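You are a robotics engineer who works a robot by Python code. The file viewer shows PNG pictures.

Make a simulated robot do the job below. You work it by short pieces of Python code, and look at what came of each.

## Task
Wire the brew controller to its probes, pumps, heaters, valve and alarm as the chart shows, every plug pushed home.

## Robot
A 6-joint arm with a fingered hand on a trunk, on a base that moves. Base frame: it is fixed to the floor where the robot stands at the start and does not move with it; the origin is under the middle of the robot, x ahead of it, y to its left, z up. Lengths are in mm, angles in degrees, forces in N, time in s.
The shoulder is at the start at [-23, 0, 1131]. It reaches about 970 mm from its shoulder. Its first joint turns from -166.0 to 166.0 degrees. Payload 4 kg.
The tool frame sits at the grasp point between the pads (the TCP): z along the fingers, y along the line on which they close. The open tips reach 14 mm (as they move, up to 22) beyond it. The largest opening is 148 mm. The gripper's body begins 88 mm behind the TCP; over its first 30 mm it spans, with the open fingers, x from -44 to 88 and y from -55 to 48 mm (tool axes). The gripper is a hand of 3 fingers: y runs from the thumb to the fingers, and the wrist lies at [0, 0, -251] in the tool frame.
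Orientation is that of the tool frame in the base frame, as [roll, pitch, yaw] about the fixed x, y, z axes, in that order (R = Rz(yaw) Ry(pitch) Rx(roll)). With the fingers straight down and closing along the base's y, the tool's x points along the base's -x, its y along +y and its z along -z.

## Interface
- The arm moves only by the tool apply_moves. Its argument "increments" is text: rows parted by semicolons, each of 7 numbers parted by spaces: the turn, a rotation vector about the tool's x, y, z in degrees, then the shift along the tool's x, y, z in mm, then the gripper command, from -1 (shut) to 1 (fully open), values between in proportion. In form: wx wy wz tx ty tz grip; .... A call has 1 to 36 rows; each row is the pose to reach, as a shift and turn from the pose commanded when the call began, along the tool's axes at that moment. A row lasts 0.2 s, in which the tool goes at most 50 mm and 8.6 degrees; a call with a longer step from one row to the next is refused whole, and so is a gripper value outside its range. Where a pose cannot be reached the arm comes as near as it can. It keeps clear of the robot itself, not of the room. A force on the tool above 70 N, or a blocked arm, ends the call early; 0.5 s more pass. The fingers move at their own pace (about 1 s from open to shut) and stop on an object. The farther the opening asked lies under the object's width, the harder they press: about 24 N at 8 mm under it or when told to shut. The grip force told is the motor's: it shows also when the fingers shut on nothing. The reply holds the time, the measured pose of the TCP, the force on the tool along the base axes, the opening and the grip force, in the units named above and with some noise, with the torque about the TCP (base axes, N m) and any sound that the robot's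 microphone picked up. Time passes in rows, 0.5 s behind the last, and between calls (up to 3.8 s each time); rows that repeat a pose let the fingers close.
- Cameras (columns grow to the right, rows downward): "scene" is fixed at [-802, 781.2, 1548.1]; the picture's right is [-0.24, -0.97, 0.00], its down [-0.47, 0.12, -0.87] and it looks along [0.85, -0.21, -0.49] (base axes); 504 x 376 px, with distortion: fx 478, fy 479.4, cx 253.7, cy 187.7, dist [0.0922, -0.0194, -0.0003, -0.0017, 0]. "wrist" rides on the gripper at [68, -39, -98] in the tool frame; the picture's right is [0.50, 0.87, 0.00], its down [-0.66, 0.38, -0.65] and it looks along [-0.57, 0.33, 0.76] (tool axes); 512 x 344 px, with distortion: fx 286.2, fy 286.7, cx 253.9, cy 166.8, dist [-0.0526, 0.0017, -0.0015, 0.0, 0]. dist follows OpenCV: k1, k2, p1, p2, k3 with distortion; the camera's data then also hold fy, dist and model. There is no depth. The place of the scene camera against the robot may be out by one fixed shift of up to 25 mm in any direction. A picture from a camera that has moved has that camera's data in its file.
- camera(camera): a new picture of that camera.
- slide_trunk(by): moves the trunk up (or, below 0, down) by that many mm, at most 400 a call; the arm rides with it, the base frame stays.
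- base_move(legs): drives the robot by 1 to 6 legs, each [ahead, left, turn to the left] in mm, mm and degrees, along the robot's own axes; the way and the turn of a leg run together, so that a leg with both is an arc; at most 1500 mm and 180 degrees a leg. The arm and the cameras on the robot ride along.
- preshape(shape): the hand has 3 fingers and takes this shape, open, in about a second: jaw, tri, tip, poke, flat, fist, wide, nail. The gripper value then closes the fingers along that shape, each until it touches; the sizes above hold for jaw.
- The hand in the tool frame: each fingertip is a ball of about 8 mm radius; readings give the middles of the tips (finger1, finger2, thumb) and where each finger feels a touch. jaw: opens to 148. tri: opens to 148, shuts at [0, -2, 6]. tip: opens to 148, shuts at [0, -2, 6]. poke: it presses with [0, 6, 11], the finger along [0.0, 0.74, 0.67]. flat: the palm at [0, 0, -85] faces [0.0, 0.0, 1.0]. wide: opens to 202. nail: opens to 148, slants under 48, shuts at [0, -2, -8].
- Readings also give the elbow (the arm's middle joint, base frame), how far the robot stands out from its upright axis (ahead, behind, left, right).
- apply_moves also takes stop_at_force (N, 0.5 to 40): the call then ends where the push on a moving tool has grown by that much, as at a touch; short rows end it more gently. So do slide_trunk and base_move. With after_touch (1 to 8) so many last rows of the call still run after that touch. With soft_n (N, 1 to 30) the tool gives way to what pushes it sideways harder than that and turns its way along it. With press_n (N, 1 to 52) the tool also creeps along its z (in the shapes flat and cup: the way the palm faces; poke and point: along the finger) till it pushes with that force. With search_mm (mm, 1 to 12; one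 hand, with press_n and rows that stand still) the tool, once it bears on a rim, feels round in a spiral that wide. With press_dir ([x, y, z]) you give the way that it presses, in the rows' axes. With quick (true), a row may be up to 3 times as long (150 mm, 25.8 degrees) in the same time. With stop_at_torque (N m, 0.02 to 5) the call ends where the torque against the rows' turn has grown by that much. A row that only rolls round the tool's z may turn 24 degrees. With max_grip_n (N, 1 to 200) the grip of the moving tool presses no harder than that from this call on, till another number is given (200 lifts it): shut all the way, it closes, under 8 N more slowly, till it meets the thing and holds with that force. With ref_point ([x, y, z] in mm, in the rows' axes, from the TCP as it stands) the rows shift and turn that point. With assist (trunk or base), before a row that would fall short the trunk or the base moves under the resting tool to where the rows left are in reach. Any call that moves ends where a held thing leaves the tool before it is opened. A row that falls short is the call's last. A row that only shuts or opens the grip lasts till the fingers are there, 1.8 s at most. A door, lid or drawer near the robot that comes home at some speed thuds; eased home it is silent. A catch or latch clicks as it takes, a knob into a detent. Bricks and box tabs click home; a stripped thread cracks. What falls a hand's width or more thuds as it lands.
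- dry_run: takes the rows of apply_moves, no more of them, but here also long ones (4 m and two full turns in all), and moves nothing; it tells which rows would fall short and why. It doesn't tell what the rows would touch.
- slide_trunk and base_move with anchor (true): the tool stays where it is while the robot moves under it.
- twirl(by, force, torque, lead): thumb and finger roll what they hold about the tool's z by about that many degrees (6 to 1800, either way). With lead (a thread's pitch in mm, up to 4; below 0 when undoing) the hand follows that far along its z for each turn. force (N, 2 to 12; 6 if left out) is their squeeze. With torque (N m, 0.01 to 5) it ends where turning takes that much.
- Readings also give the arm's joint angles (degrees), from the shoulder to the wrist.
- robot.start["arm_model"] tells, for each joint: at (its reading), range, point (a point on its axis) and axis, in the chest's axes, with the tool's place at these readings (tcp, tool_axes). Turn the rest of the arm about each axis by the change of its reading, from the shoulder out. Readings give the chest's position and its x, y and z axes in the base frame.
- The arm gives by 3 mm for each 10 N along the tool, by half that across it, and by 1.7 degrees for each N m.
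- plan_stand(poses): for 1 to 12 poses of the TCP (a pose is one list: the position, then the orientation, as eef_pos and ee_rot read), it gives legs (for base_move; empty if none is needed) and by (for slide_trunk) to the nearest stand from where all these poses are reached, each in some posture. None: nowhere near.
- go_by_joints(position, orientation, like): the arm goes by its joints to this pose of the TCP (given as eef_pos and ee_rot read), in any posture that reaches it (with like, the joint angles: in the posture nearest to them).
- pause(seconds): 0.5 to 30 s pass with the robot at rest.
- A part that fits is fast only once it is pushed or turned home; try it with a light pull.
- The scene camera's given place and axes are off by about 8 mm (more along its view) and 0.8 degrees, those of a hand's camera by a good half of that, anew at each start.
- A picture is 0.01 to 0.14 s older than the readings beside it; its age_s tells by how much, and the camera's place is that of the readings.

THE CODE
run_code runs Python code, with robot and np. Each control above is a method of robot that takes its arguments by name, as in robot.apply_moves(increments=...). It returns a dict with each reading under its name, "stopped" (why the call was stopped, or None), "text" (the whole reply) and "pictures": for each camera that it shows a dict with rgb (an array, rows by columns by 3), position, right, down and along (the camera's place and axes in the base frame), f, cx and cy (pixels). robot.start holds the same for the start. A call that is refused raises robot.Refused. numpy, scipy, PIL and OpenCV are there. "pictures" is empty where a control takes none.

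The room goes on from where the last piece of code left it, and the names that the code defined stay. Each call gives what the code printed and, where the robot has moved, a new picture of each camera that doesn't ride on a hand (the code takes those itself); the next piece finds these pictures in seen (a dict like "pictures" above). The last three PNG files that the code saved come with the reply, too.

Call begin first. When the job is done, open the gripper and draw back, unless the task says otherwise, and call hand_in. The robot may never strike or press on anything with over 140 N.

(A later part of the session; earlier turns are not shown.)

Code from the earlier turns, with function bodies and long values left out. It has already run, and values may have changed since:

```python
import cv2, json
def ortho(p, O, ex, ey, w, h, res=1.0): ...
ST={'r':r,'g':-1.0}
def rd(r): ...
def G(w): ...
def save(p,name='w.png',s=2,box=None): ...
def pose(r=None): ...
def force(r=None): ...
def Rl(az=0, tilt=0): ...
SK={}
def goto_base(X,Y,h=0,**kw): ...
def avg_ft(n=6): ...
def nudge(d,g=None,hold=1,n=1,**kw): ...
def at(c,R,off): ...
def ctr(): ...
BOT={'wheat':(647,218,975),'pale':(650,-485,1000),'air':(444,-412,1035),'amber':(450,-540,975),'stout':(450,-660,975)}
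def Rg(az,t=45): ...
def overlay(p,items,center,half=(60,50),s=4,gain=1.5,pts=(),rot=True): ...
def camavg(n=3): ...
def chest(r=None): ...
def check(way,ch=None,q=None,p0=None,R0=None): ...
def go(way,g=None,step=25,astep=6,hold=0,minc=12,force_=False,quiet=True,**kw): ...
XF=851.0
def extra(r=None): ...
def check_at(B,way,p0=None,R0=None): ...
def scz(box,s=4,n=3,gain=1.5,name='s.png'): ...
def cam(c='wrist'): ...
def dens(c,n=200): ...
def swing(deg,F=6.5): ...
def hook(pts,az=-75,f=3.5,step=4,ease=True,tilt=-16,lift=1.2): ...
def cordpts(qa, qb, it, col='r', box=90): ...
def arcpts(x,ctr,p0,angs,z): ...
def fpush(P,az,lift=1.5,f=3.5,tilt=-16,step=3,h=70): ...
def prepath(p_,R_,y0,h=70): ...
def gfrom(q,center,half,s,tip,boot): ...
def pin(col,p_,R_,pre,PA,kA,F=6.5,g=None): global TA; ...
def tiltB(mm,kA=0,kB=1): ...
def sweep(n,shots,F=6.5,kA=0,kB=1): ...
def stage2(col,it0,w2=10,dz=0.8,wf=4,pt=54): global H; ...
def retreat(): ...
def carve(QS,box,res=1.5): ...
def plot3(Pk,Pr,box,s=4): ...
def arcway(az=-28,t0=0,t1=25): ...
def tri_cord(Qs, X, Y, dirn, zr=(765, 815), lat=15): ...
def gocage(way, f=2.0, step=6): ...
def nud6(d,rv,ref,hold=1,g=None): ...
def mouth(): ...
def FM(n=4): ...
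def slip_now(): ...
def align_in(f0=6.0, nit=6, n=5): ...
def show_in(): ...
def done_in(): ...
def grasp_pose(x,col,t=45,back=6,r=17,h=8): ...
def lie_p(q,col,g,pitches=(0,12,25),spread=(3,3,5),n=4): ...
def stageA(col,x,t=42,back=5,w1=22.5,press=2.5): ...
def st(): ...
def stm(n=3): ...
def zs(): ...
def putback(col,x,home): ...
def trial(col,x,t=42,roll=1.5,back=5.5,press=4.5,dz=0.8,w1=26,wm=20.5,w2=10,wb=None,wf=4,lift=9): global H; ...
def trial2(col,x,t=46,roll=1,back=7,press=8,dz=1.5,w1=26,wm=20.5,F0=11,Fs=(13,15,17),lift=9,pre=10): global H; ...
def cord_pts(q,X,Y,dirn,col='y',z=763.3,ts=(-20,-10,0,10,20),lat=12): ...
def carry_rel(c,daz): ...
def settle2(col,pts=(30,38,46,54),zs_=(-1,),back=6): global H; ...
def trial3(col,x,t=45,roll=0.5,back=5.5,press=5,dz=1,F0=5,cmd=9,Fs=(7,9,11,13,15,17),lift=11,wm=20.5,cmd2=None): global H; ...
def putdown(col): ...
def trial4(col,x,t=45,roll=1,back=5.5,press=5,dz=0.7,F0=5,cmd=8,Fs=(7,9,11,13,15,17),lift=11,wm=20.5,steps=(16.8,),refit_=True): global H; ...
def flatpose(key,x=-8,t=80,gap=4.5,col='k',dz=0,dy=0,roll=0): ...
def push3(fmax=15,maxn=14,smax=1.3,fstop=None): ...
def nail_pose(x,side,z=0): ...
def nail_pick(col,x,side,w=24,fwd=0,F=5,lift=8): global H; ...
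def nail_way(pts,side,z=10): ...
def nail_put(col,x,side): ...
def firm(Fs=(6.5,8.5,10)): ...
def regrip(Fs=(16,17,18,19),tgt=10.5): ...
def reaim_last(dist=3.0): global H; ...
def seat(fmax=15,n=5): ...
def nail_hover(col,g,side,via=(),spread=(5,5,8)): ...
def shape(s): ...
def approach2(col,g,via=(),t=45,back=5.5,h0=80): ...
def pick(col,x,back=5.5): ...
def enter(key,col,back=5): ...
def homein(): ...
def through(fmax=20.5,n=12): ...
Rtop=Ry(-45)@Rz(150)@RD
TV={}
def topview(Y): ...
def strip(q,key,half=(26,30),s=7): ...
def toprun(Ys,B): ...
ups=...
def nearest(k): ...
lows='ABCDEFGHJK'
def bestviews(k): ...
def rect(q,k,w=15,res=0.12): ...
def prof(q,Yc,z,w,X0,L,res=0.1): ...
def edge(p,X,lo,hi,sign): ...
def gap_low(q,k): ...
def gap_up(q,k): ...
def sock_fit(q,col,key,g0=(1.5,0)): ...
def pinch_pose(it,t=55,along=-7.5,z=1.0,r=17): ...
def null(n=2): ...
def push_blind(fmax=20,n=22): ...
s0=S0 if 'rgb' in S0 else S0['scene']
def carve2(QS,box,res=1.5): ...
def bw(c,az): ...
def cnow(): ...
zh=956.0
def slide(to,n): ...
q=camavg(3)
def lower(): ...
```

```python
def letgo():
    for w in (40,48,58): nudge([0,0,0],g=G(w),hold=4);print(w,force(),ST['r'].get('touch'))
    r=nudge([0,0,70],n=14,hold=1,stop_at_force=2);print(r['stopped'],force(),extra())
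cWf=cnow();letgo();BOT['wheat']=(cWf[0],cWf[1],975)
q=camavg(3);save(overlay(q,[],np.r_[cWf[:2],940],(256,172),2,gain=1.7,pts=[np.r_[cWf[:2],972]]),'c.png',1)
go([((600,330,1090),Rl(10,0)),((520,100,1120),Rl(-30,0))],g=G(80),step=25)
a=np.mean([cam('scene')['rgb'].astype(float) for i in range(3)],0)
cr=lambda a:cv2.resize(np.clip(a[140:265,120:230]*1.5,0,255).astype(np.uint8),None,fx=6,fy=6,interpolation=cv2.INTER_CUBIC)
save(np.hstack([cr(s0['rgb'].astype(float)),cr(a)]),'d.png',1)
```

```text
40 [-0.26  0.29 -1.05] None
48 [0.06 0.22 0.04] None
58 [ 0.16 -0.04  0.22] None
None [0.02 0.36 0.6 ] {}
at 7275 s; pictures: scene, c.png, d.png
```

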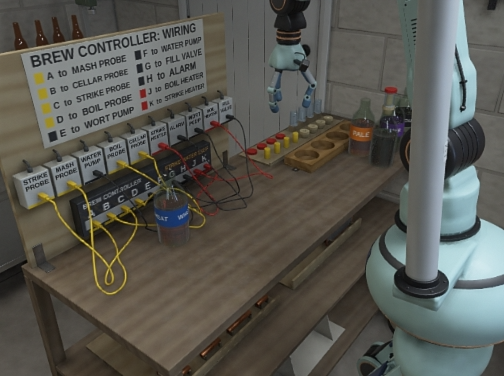

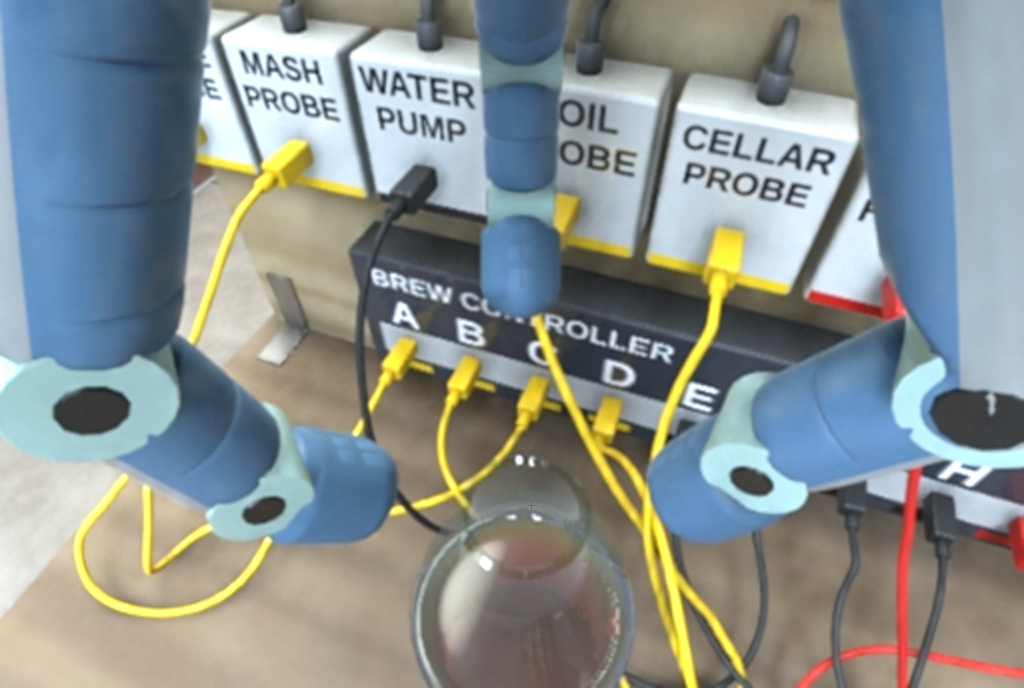

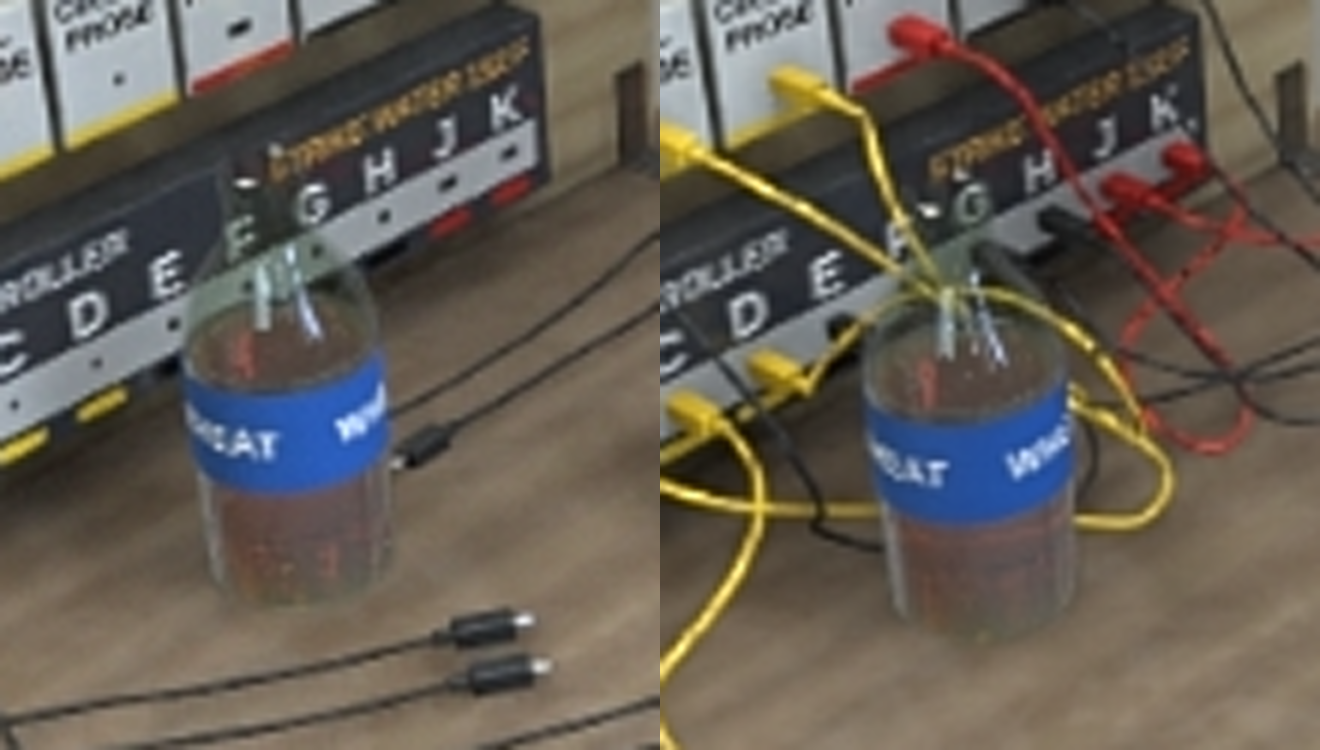

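```python
goto_base(110,-35)
Rp=Rl(-140,0);off=np.array([-0.12,-0.81,6.17])
way=[((540,-300,1130),Rl(-80,0)),((551,-430,1120),Rp),(at((551,-451,1040),Rp,off),Rp)]
pale=BOT.pop('pale')
print(check(way+[(at((551,-451,953),Rp,off),Rp)]))
go(way[:1],g=G(62),step=25,astep=6);go(way[1:],step=20,astep=6,hold=3)
q=camavg(3)
ring=[[551+18.5*np.cos(t),-451+18.5*np.sin(t),970] for t in np.arange(0,6.28,0.785)]
save(overlay(q,[],[551,-451,965],(256,172),2,gain=1.8,pts=ring),'c.png',1.2)
```

```text
base [111.31 -32.08  -0.15]
{'air': 31, 'amber': 62, 'stout': 162, 'wheat': 511, 'panel': 264, 'table': 204, 'lim': 37, 'j6': 59, 'err': np.float64(0.3), 'q': array([42., 44., 72.,  5., 59., 35.])}
at 7283 s; pictures: scene, c.png
```

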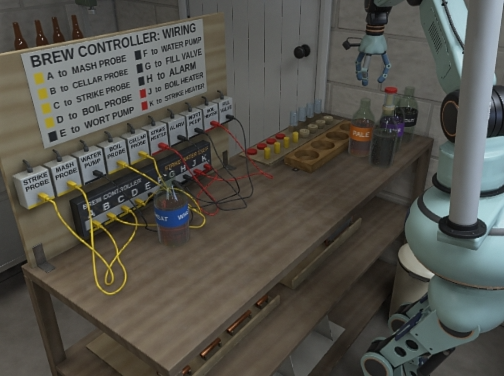

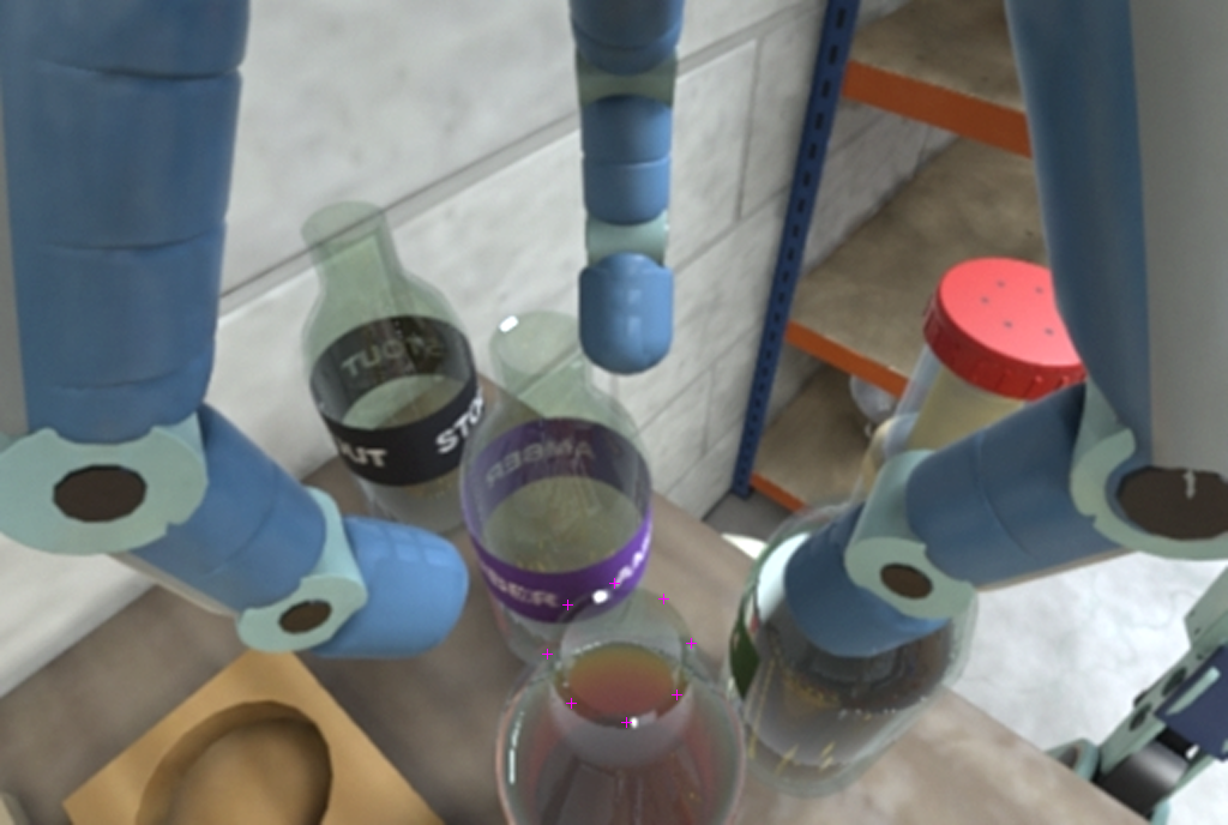

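```python
nudge([0,0,0],g=G(58),hold=3)
r=go([(at((551,-451,990),Rp,off),Rp)],step=12,stop_at_force=3);print(r['stopped'])
r=go([(at((551,-451,953),Rp,off),Rp)],step=6,hold=2,stop_at_force=3);print(r['stopped'],force(),extra())
assert not r['stopped']
for w in (46,39): nudge([0,0,0],g=G(w),hold=4);print(w,np.round(st(),1),force())
nudge([0,0,0],g=-1,hold=7);print(np.round(st(),1),force())
for i in range(3):
    F_,T_=avg_ft(2);print(F_,T_)
    if np.linalg.norm(F_[:2])<1.0: break
    nudge([np.clip(F_[0]*.3,-1.2,1.2),np.clip(F_[1]*.3,-1.2,1.2),0],hold=1)
off=ctr();cP=cnow();print(off,cP);zP=cP[2]
r=nudge([0,0,25],n=8,hold=3);F_,T_=avg_ft(4);print(r['stopped'],F_,T_,np.round(st(),1),extra())
scz((300,70,440,190),s=6)
```

```text
None
None [-0.41  0.05 -0.02] {}
46 [53.1 45.5 46.3  0.   0. ] [-0.06 -0.02 -0.19]
39 [44.  37.9 40.3  4.7  3. ] [-0.43  0.11 -0.02]
[42.7 33.7 38.8 23.8  3. ] [-1.1  0.1 -0.1]
[-0.71  0.12 -0.1 ] [0.04 0.01 0.12]
[-0.83 -2.02  3.87] [ 549.47 -451.1   955.53]
None [ -0.24   0.14 -10.2 ] [-0.03 -0.01  0.02] [42.5 34.3 38.6 23.7  3. ] {}
at 7299 s; pictures: scene, s.png
```

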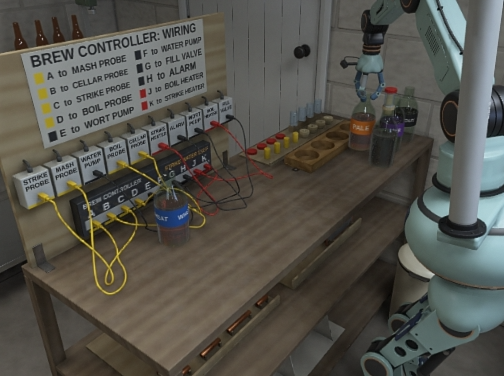

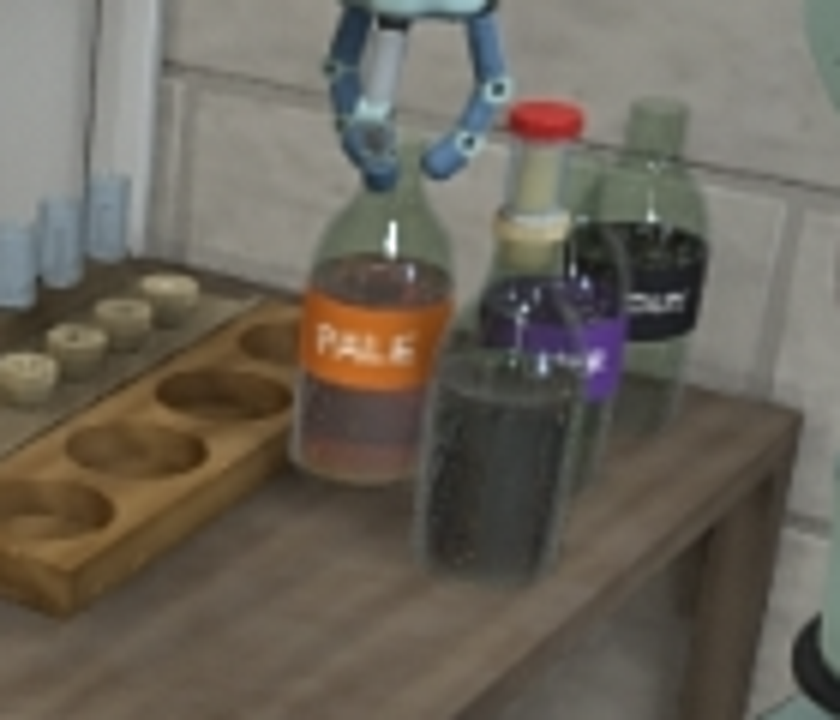

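```python
zc=zP+45
r=go([bw((552,-451,zc),-140),bw((555,-380,zc),-140),bw((548,-280,zc),-140)],step=8,hold=1,stop_at_force=3);print(r['stopped'],avg_ft(2))
assert not r['stopped']
r=go([bw((540,-150,zP+25),-115),bw((540,20,zP+22),-85),bw((546,169.3,zP+12),-80)],step=12,astep=3,hold=3,stop_at_force=3);print(r['stopped'],avg_ft(2),cnow())
a=np.mean([cam('scene')['rgb'].astype(float) for i in range(3)],0)
cr=lambda a:cv2.resize(np.clip(a[140:250,220:310]*1.5,0,255).astype(np.uint8),None,fx=7,fy=7,interpolation=cv2.INTER_CUBIC)
save(np.hstack([cr(s0['rgb'].astype(float)),cr(a)]),'d.png',1)
```

```text
None (array([-0.06,  0.21, -9.9 ]), array([-0.02, -0.02, -0.01]))
None (array([  0.03,  -0.1 , -10.02]), array([-0.02, -0.02,  0.  ])) [544.95 170.35 968.34]
at 7329 s; pictures: scene, d.png
```

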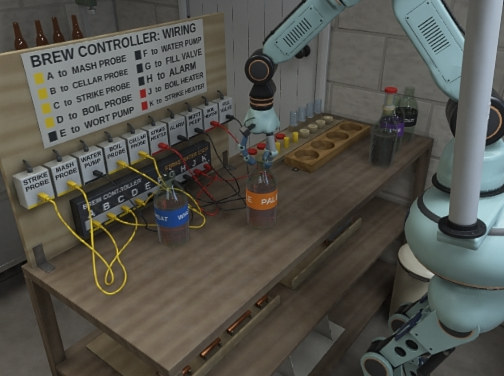

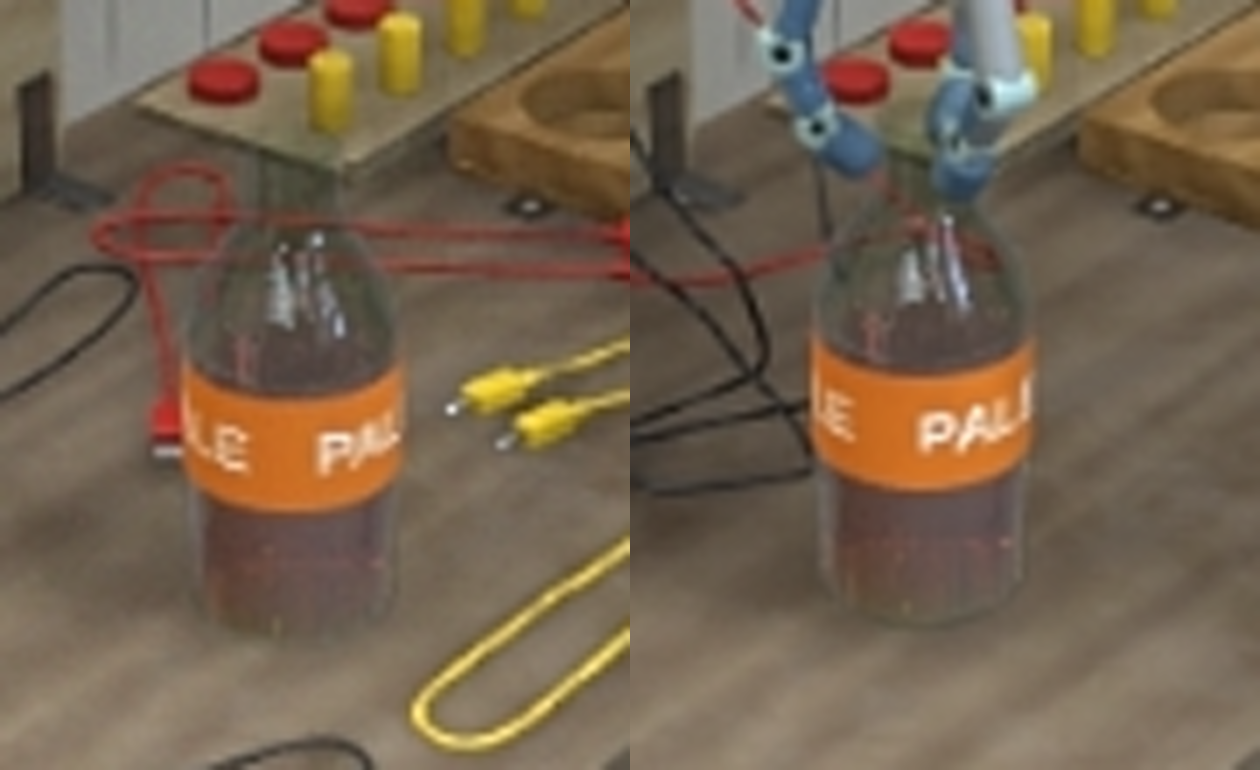

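```python
go([bw((546,169.3,zP+10),-66),bw((546,169.3,zP+3),-66)],step=4,astep=3,hold=3,stop_at_force=3)
lower()
F_,T_=avg_ft(2);assert F_[2]>-2
cPf=cnow();letgo();BOT['pale']=(cPf[0],cPf[1],975)
go([((500,100,1120),Rl(-30,0)),((430,-60,1150),Rl(0,0))],g=G(80),step=25)
a=np.mean([cam('scene')['rgb'].astype(float) for i in range(3)],0)
save(np.hstack([cr(s0['rgb'].astype(float)),cr(a)]),'d.png',1)
```

```text
[546.9 168.4 957.1] [ 0.02 -0.08 -9.86] [ 0.   -0.01 -0.02]
[547.8 167.9 956.7] [ 0.58 -0.09 -8.32] [-0.   -0.01  0.  ]
[546.4 169.  957. ] [ 0.59  0.41 -6.27] [ 0.01 -0.01  0.03]
[548.2 168.  956.5] [ 1.18  0.51 -3.67] [-0.   -0.03  0.01]
[548.6 168.2 956.3] [ 1.21  0.53 -2.88] [0.   0.   0.01]
[548.3 168.8 956.4] [ 0.89 -0.81 -2.98] [-0.03 -0.01 -0.01]
[549.2 168.8 955. ] [ 0.68 -0.88 -0.14] [-0.02 -0.01  0.01]
40 [ 0.1   0.56 -1.41] [[15.6, 8.8, 4.5], [-15.7, 8.6, 5.7], [0.6, -20.0, 5.3]]
48 [ 0.26  0.04 -0.24] None
58 [-0.06 -0.   -0.01] None
None [-0.9   0.31  0.7 ] {}
at 7357 s; pictures: scene, d.png
```

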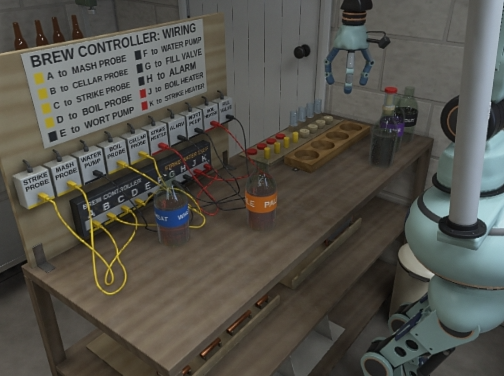

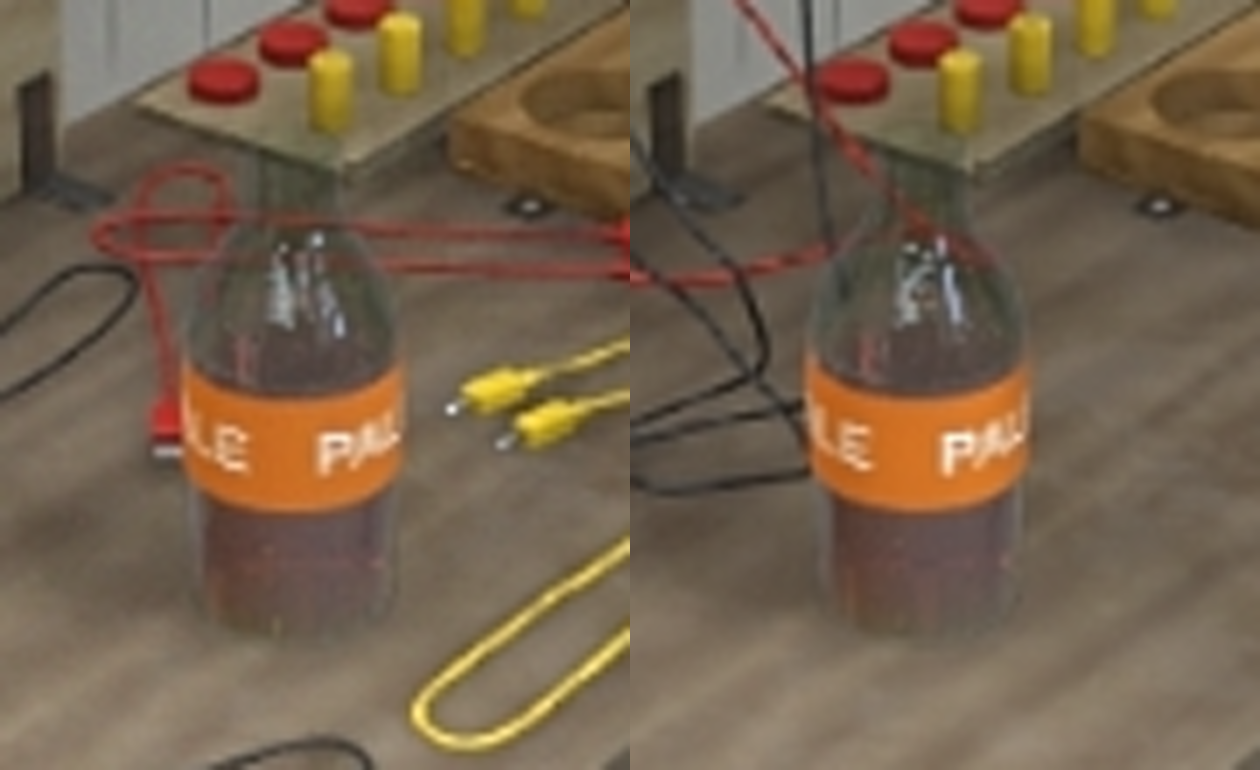

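```python
print(BOT)
for B,Ys in (((110,60),(-37,223)),((110,400),(260,631))):
    print(B,check_at(B,[((560,B[1],1150),Rg(0,20)),((720,Ys[0],1090),Rtop),((XF-34,Ys[0],1045),Rtop),((XF-34,Ys[1],1045),Rtop)]))
```

```text
{'air': (444, -412, 1035), 'amber': (480, -550, 975), 'stout': (450, -660, 975), 'wheat': (np.float64(696.2255805959774), np.float64(371.63673116282445), 975), 'pale': (np.float64(549.2240834908721), np.float64(168.8972669707145), 975)}
(110, 60) {'panel': 25, 'table': 275, 'lim': -12, 'j6': 5, 'err': np.float64(0.3), 'q': array([-17.,  35.,  85., -55.,  16., 184.])}
(110, 400) {'panel': 25, 'table': 275, 'lim': -15, 'j6': 5, 'err': np.float64(0.3), 'q': array([-24.,  38.,  79., -55.,  22., 187.])}
at 7357 s; pictures: none, as the robot has not moved
```

```python
go([((480,0,1150),Rg(0,20))],g=G(44),step=25,astep=6)
goto_base(70,60)
r=rd(robot.slide_trunk(by=-230,anchor=True));print(r['stopped'],pose()[0],chest()[0])
for B,Ys in (((70,60),(-37,223)),((70,330),(260,445)),((70,540),(482,631))):
    print(B,check_at(B,[((600,B[1],1120),Rg(0,30)),((720,Ys[0],1080),Rtop),((XF-34,Ys[0],1042),Rtop),((XF-34,Ys[1],1042),Rtop)]))
```

```text
base [70.67 55.67 -0.35]
None [ 440.28   90.02 1150.7 ] [ 17.63  59.85 909.9 ]
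(70, 60) {'panel': 25, 'table': 272, 'lim': 29, 'j6': 42, 'err': np.float64(0.0), 'q': array([-18.,  27.,  47., -20.,  50., 142.])}
(70, 330) {'panel': 25, 'table': 272, 'lim': 35, 'j6': 41, 'err': np.float64(0.0), 'q': array([-13.,  24.,  51., -15.,  47., 137.])}
(70, 540) {'panel': 25, 'table': 272, 'lim': 35, 'j6': 41, 'err': np.float64(0.0), 'q': array([-10.,  23.,  53., -12.,  46., 133.])}
at 7367 s; pictures: scene
```

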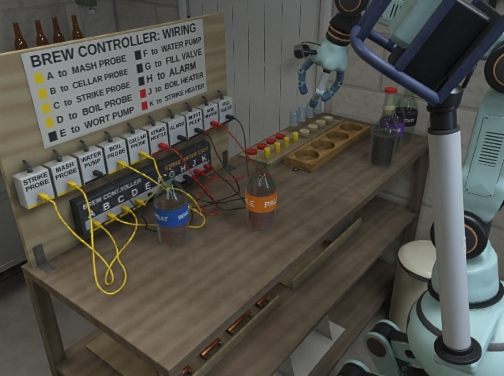

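```python
TV0=dict(TV);TV={}
def topview(Y):
    r=go([((XF-34,Y,1042),Rtop)],step=15,hold=3,stop_at_force=2)
    if r['stopped']: raise RuntimeError(str((r['stopped'],force(),pose()[0])))
    TV[Y]=camavg(4)
go([((600,30,1120),Rg(0,30))],step=25,astep=6);go([((720,-37,1080),Rtop)],step=25,astep=6)
for Y in (-37,37,111,148,186): topview(Y)
for B,Ys in (((70,330),(260,297,334,371,408,445)),((70,540),(482,556,631))):
    go([((750,pose()[0][1],1090),Rtop)],step=20);goto_base(*B)
    go([((750,Ys[0],1090),Rtop)],step=25)
    for Y in Ys: topview(Y)
go([((720,600,1110),Rtop)],step=20);go([((560,560,1150),Rg(0,25))],step=25,astep=6)
S_=[strip(TV[nearest(k)],k,half=(21,36),s=7) for k in ups]
save(np.vstack([np.hstack(S_[:5]),np.hstack(S_[5:])]),'c.png',0.95)
for k in ups: print(k,round(gap_up(TV[nearest(k)],k),2))
rows_=[]
for Y in (482,445,371,297,186,148):
    q=TV[Y];a=ortho(q,[XF+6,Y+115,833],[0,-1,0],[-1,0,0],230,38,0.2)
    a=np.clip((a/255.)**0.8*1.3*255,0,255).astype(np.uint8)
    for k in lows:
        u=int((Y+115-SK[k][0])/0.2)
        if 0<u<a.shape[1]: cv2.putText(a,k,(u+40,a.shape[0]-60),0,0.7,(0,255,255),2)
    rows_.append(a)
save(np.vstack(rows_),'d.png',1)
```

```text
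base [ 67.62 331.46  -0.05]
base [ 72.03 542.62  -0.25]
STRIKE PROBE -5.1
MASH PROBE -4.7
WATER PUMP -4.35
BOIL PROBE -5.15
CELLAR PROBE -5.55
STRIKE HEATER -4.3
ALARM -4.35
WORT PUMP -4.25
BOIL HEATER -4.35
FILL VALVE -4.1
at 7433 s; pictures: scene, c.png, d.png
```

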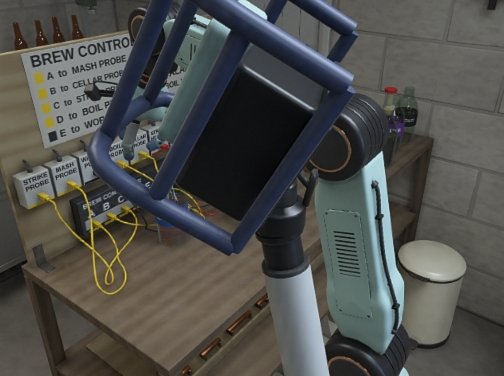

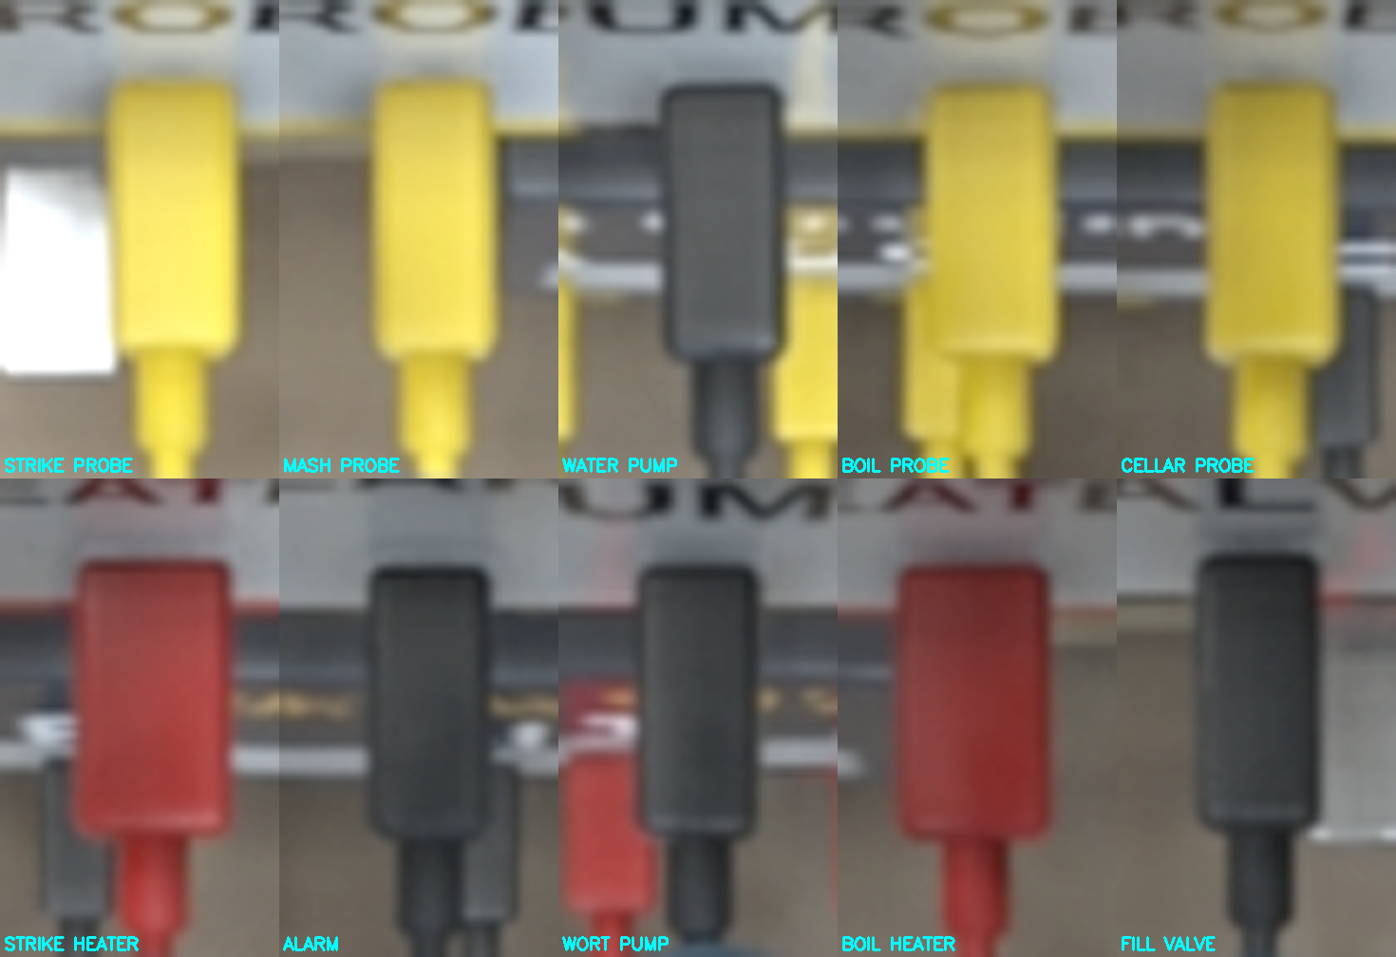

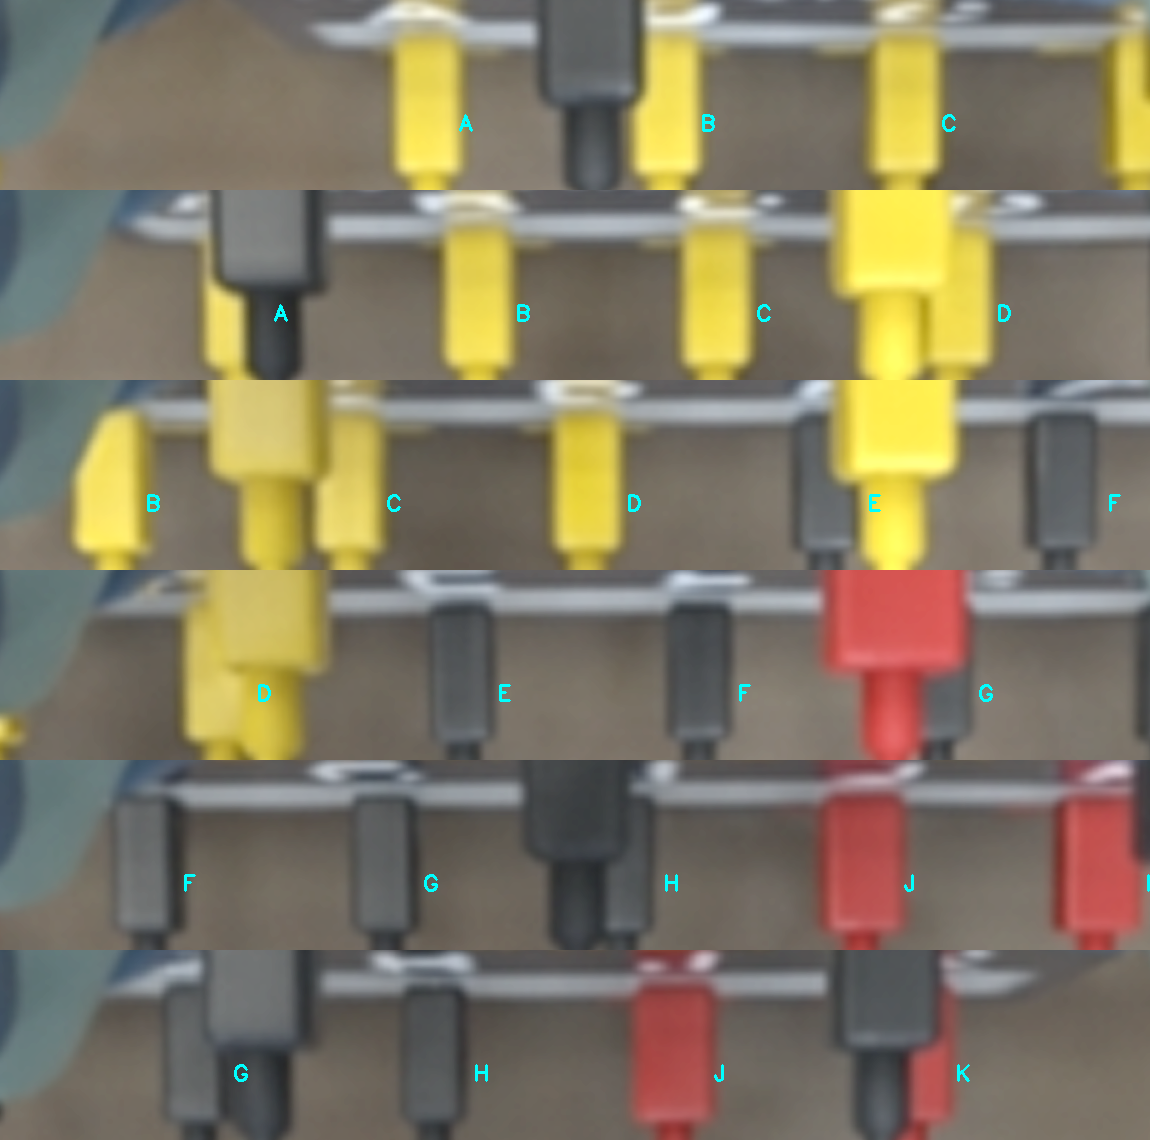

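```python
go([((420,500,1180),Rg(0,15))],g=1,step=30,hold=3)
goto_base(0,60)
rd(robot.pause(seconds=3));print(pose()[0],force(),ST['r']['grip_width'])
a=np.mean([cam('scene')['rgb'].astype(float) for i in range(4)],0)
cr=lambda a:cv2.resize(np.clip(a[20:320,0:440]*1.45,0,255).astype(np.uint8),None,fx=3,fy=3,interpolation=cv2.INTER_CUBIC)
save(cr(a),'c.png',1)
cr=lambda a:cv2.resize(np.clip(a[80:180,230:440]*1.45,0,255).astype(np.uint8),None,fx=5,fy=5,interpolation=cv2.INTER_CUBIC)
save(np.vstack([cr(s0['rgb'].astype(float)),cr(a)]),'d.png',1)
```

```text
base [-0.24 59.09  0.15]
[ 351.69   18.75 1179.6 ] [ 0.12 -0.06  0.06] 147.5
at 7443 s; pictures: scene, c.png, d.png
```

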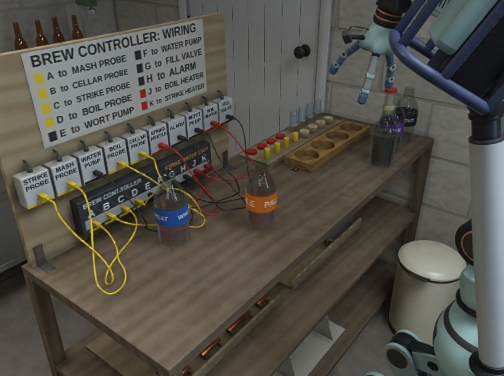

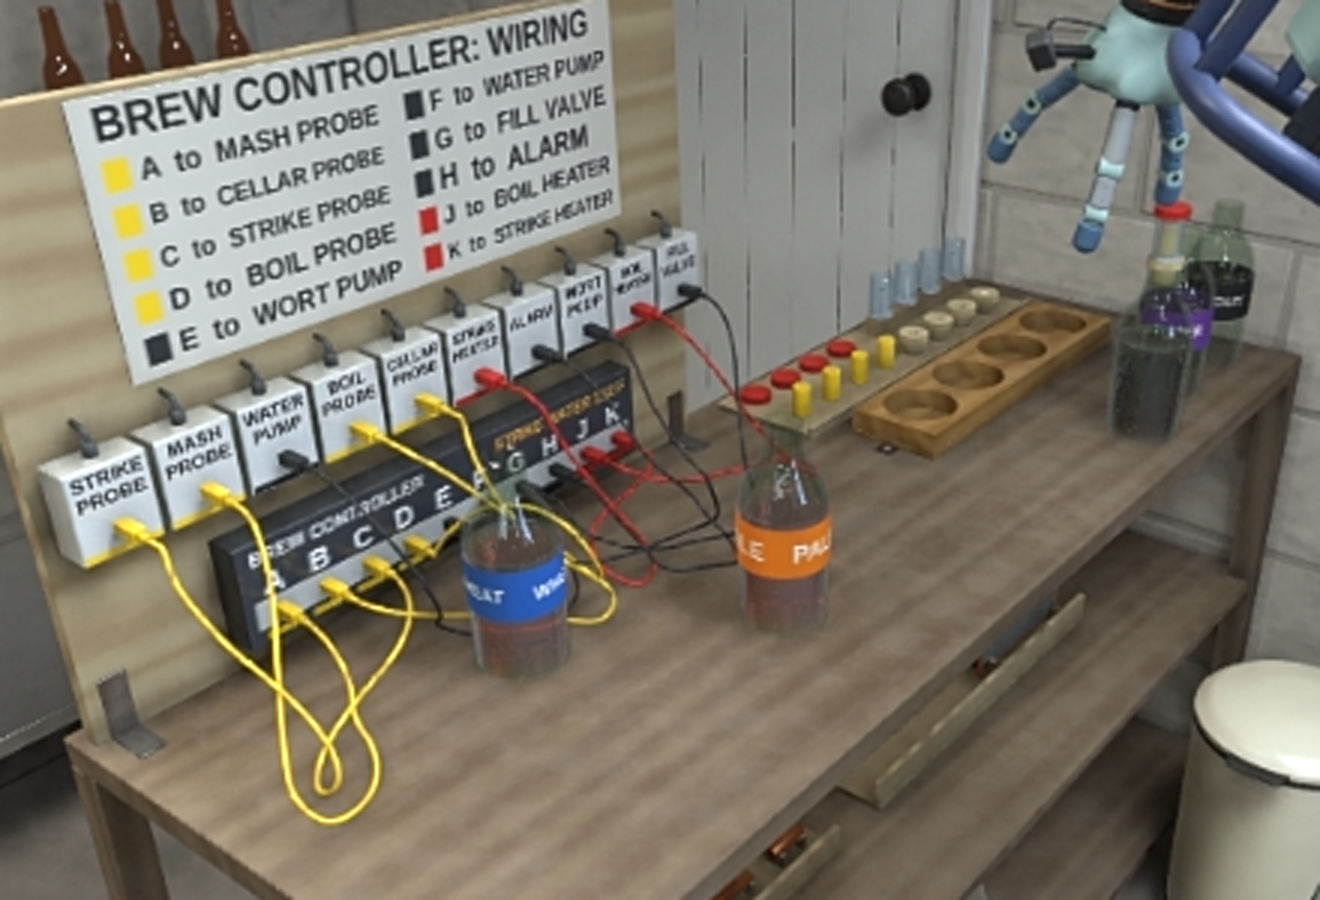

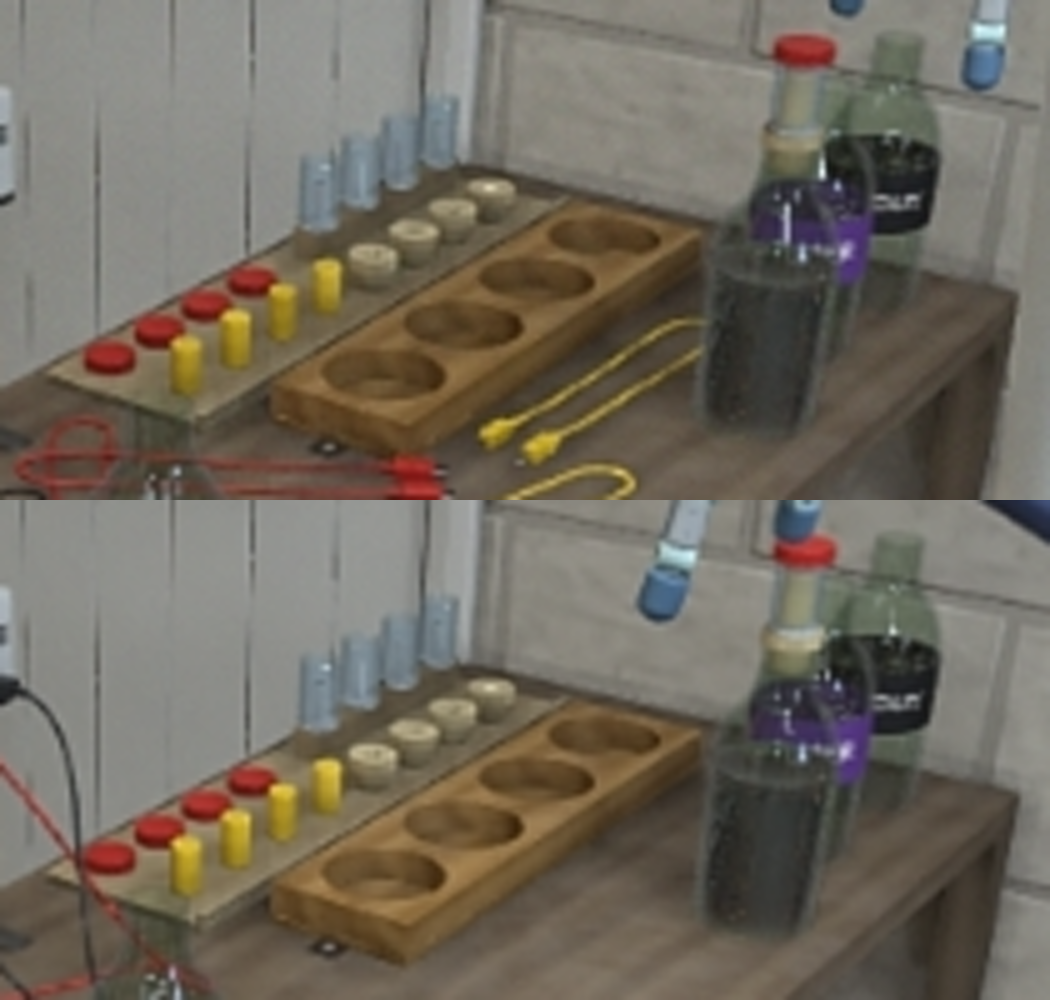

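Request:
hand_in()

```text
Handed in.
```

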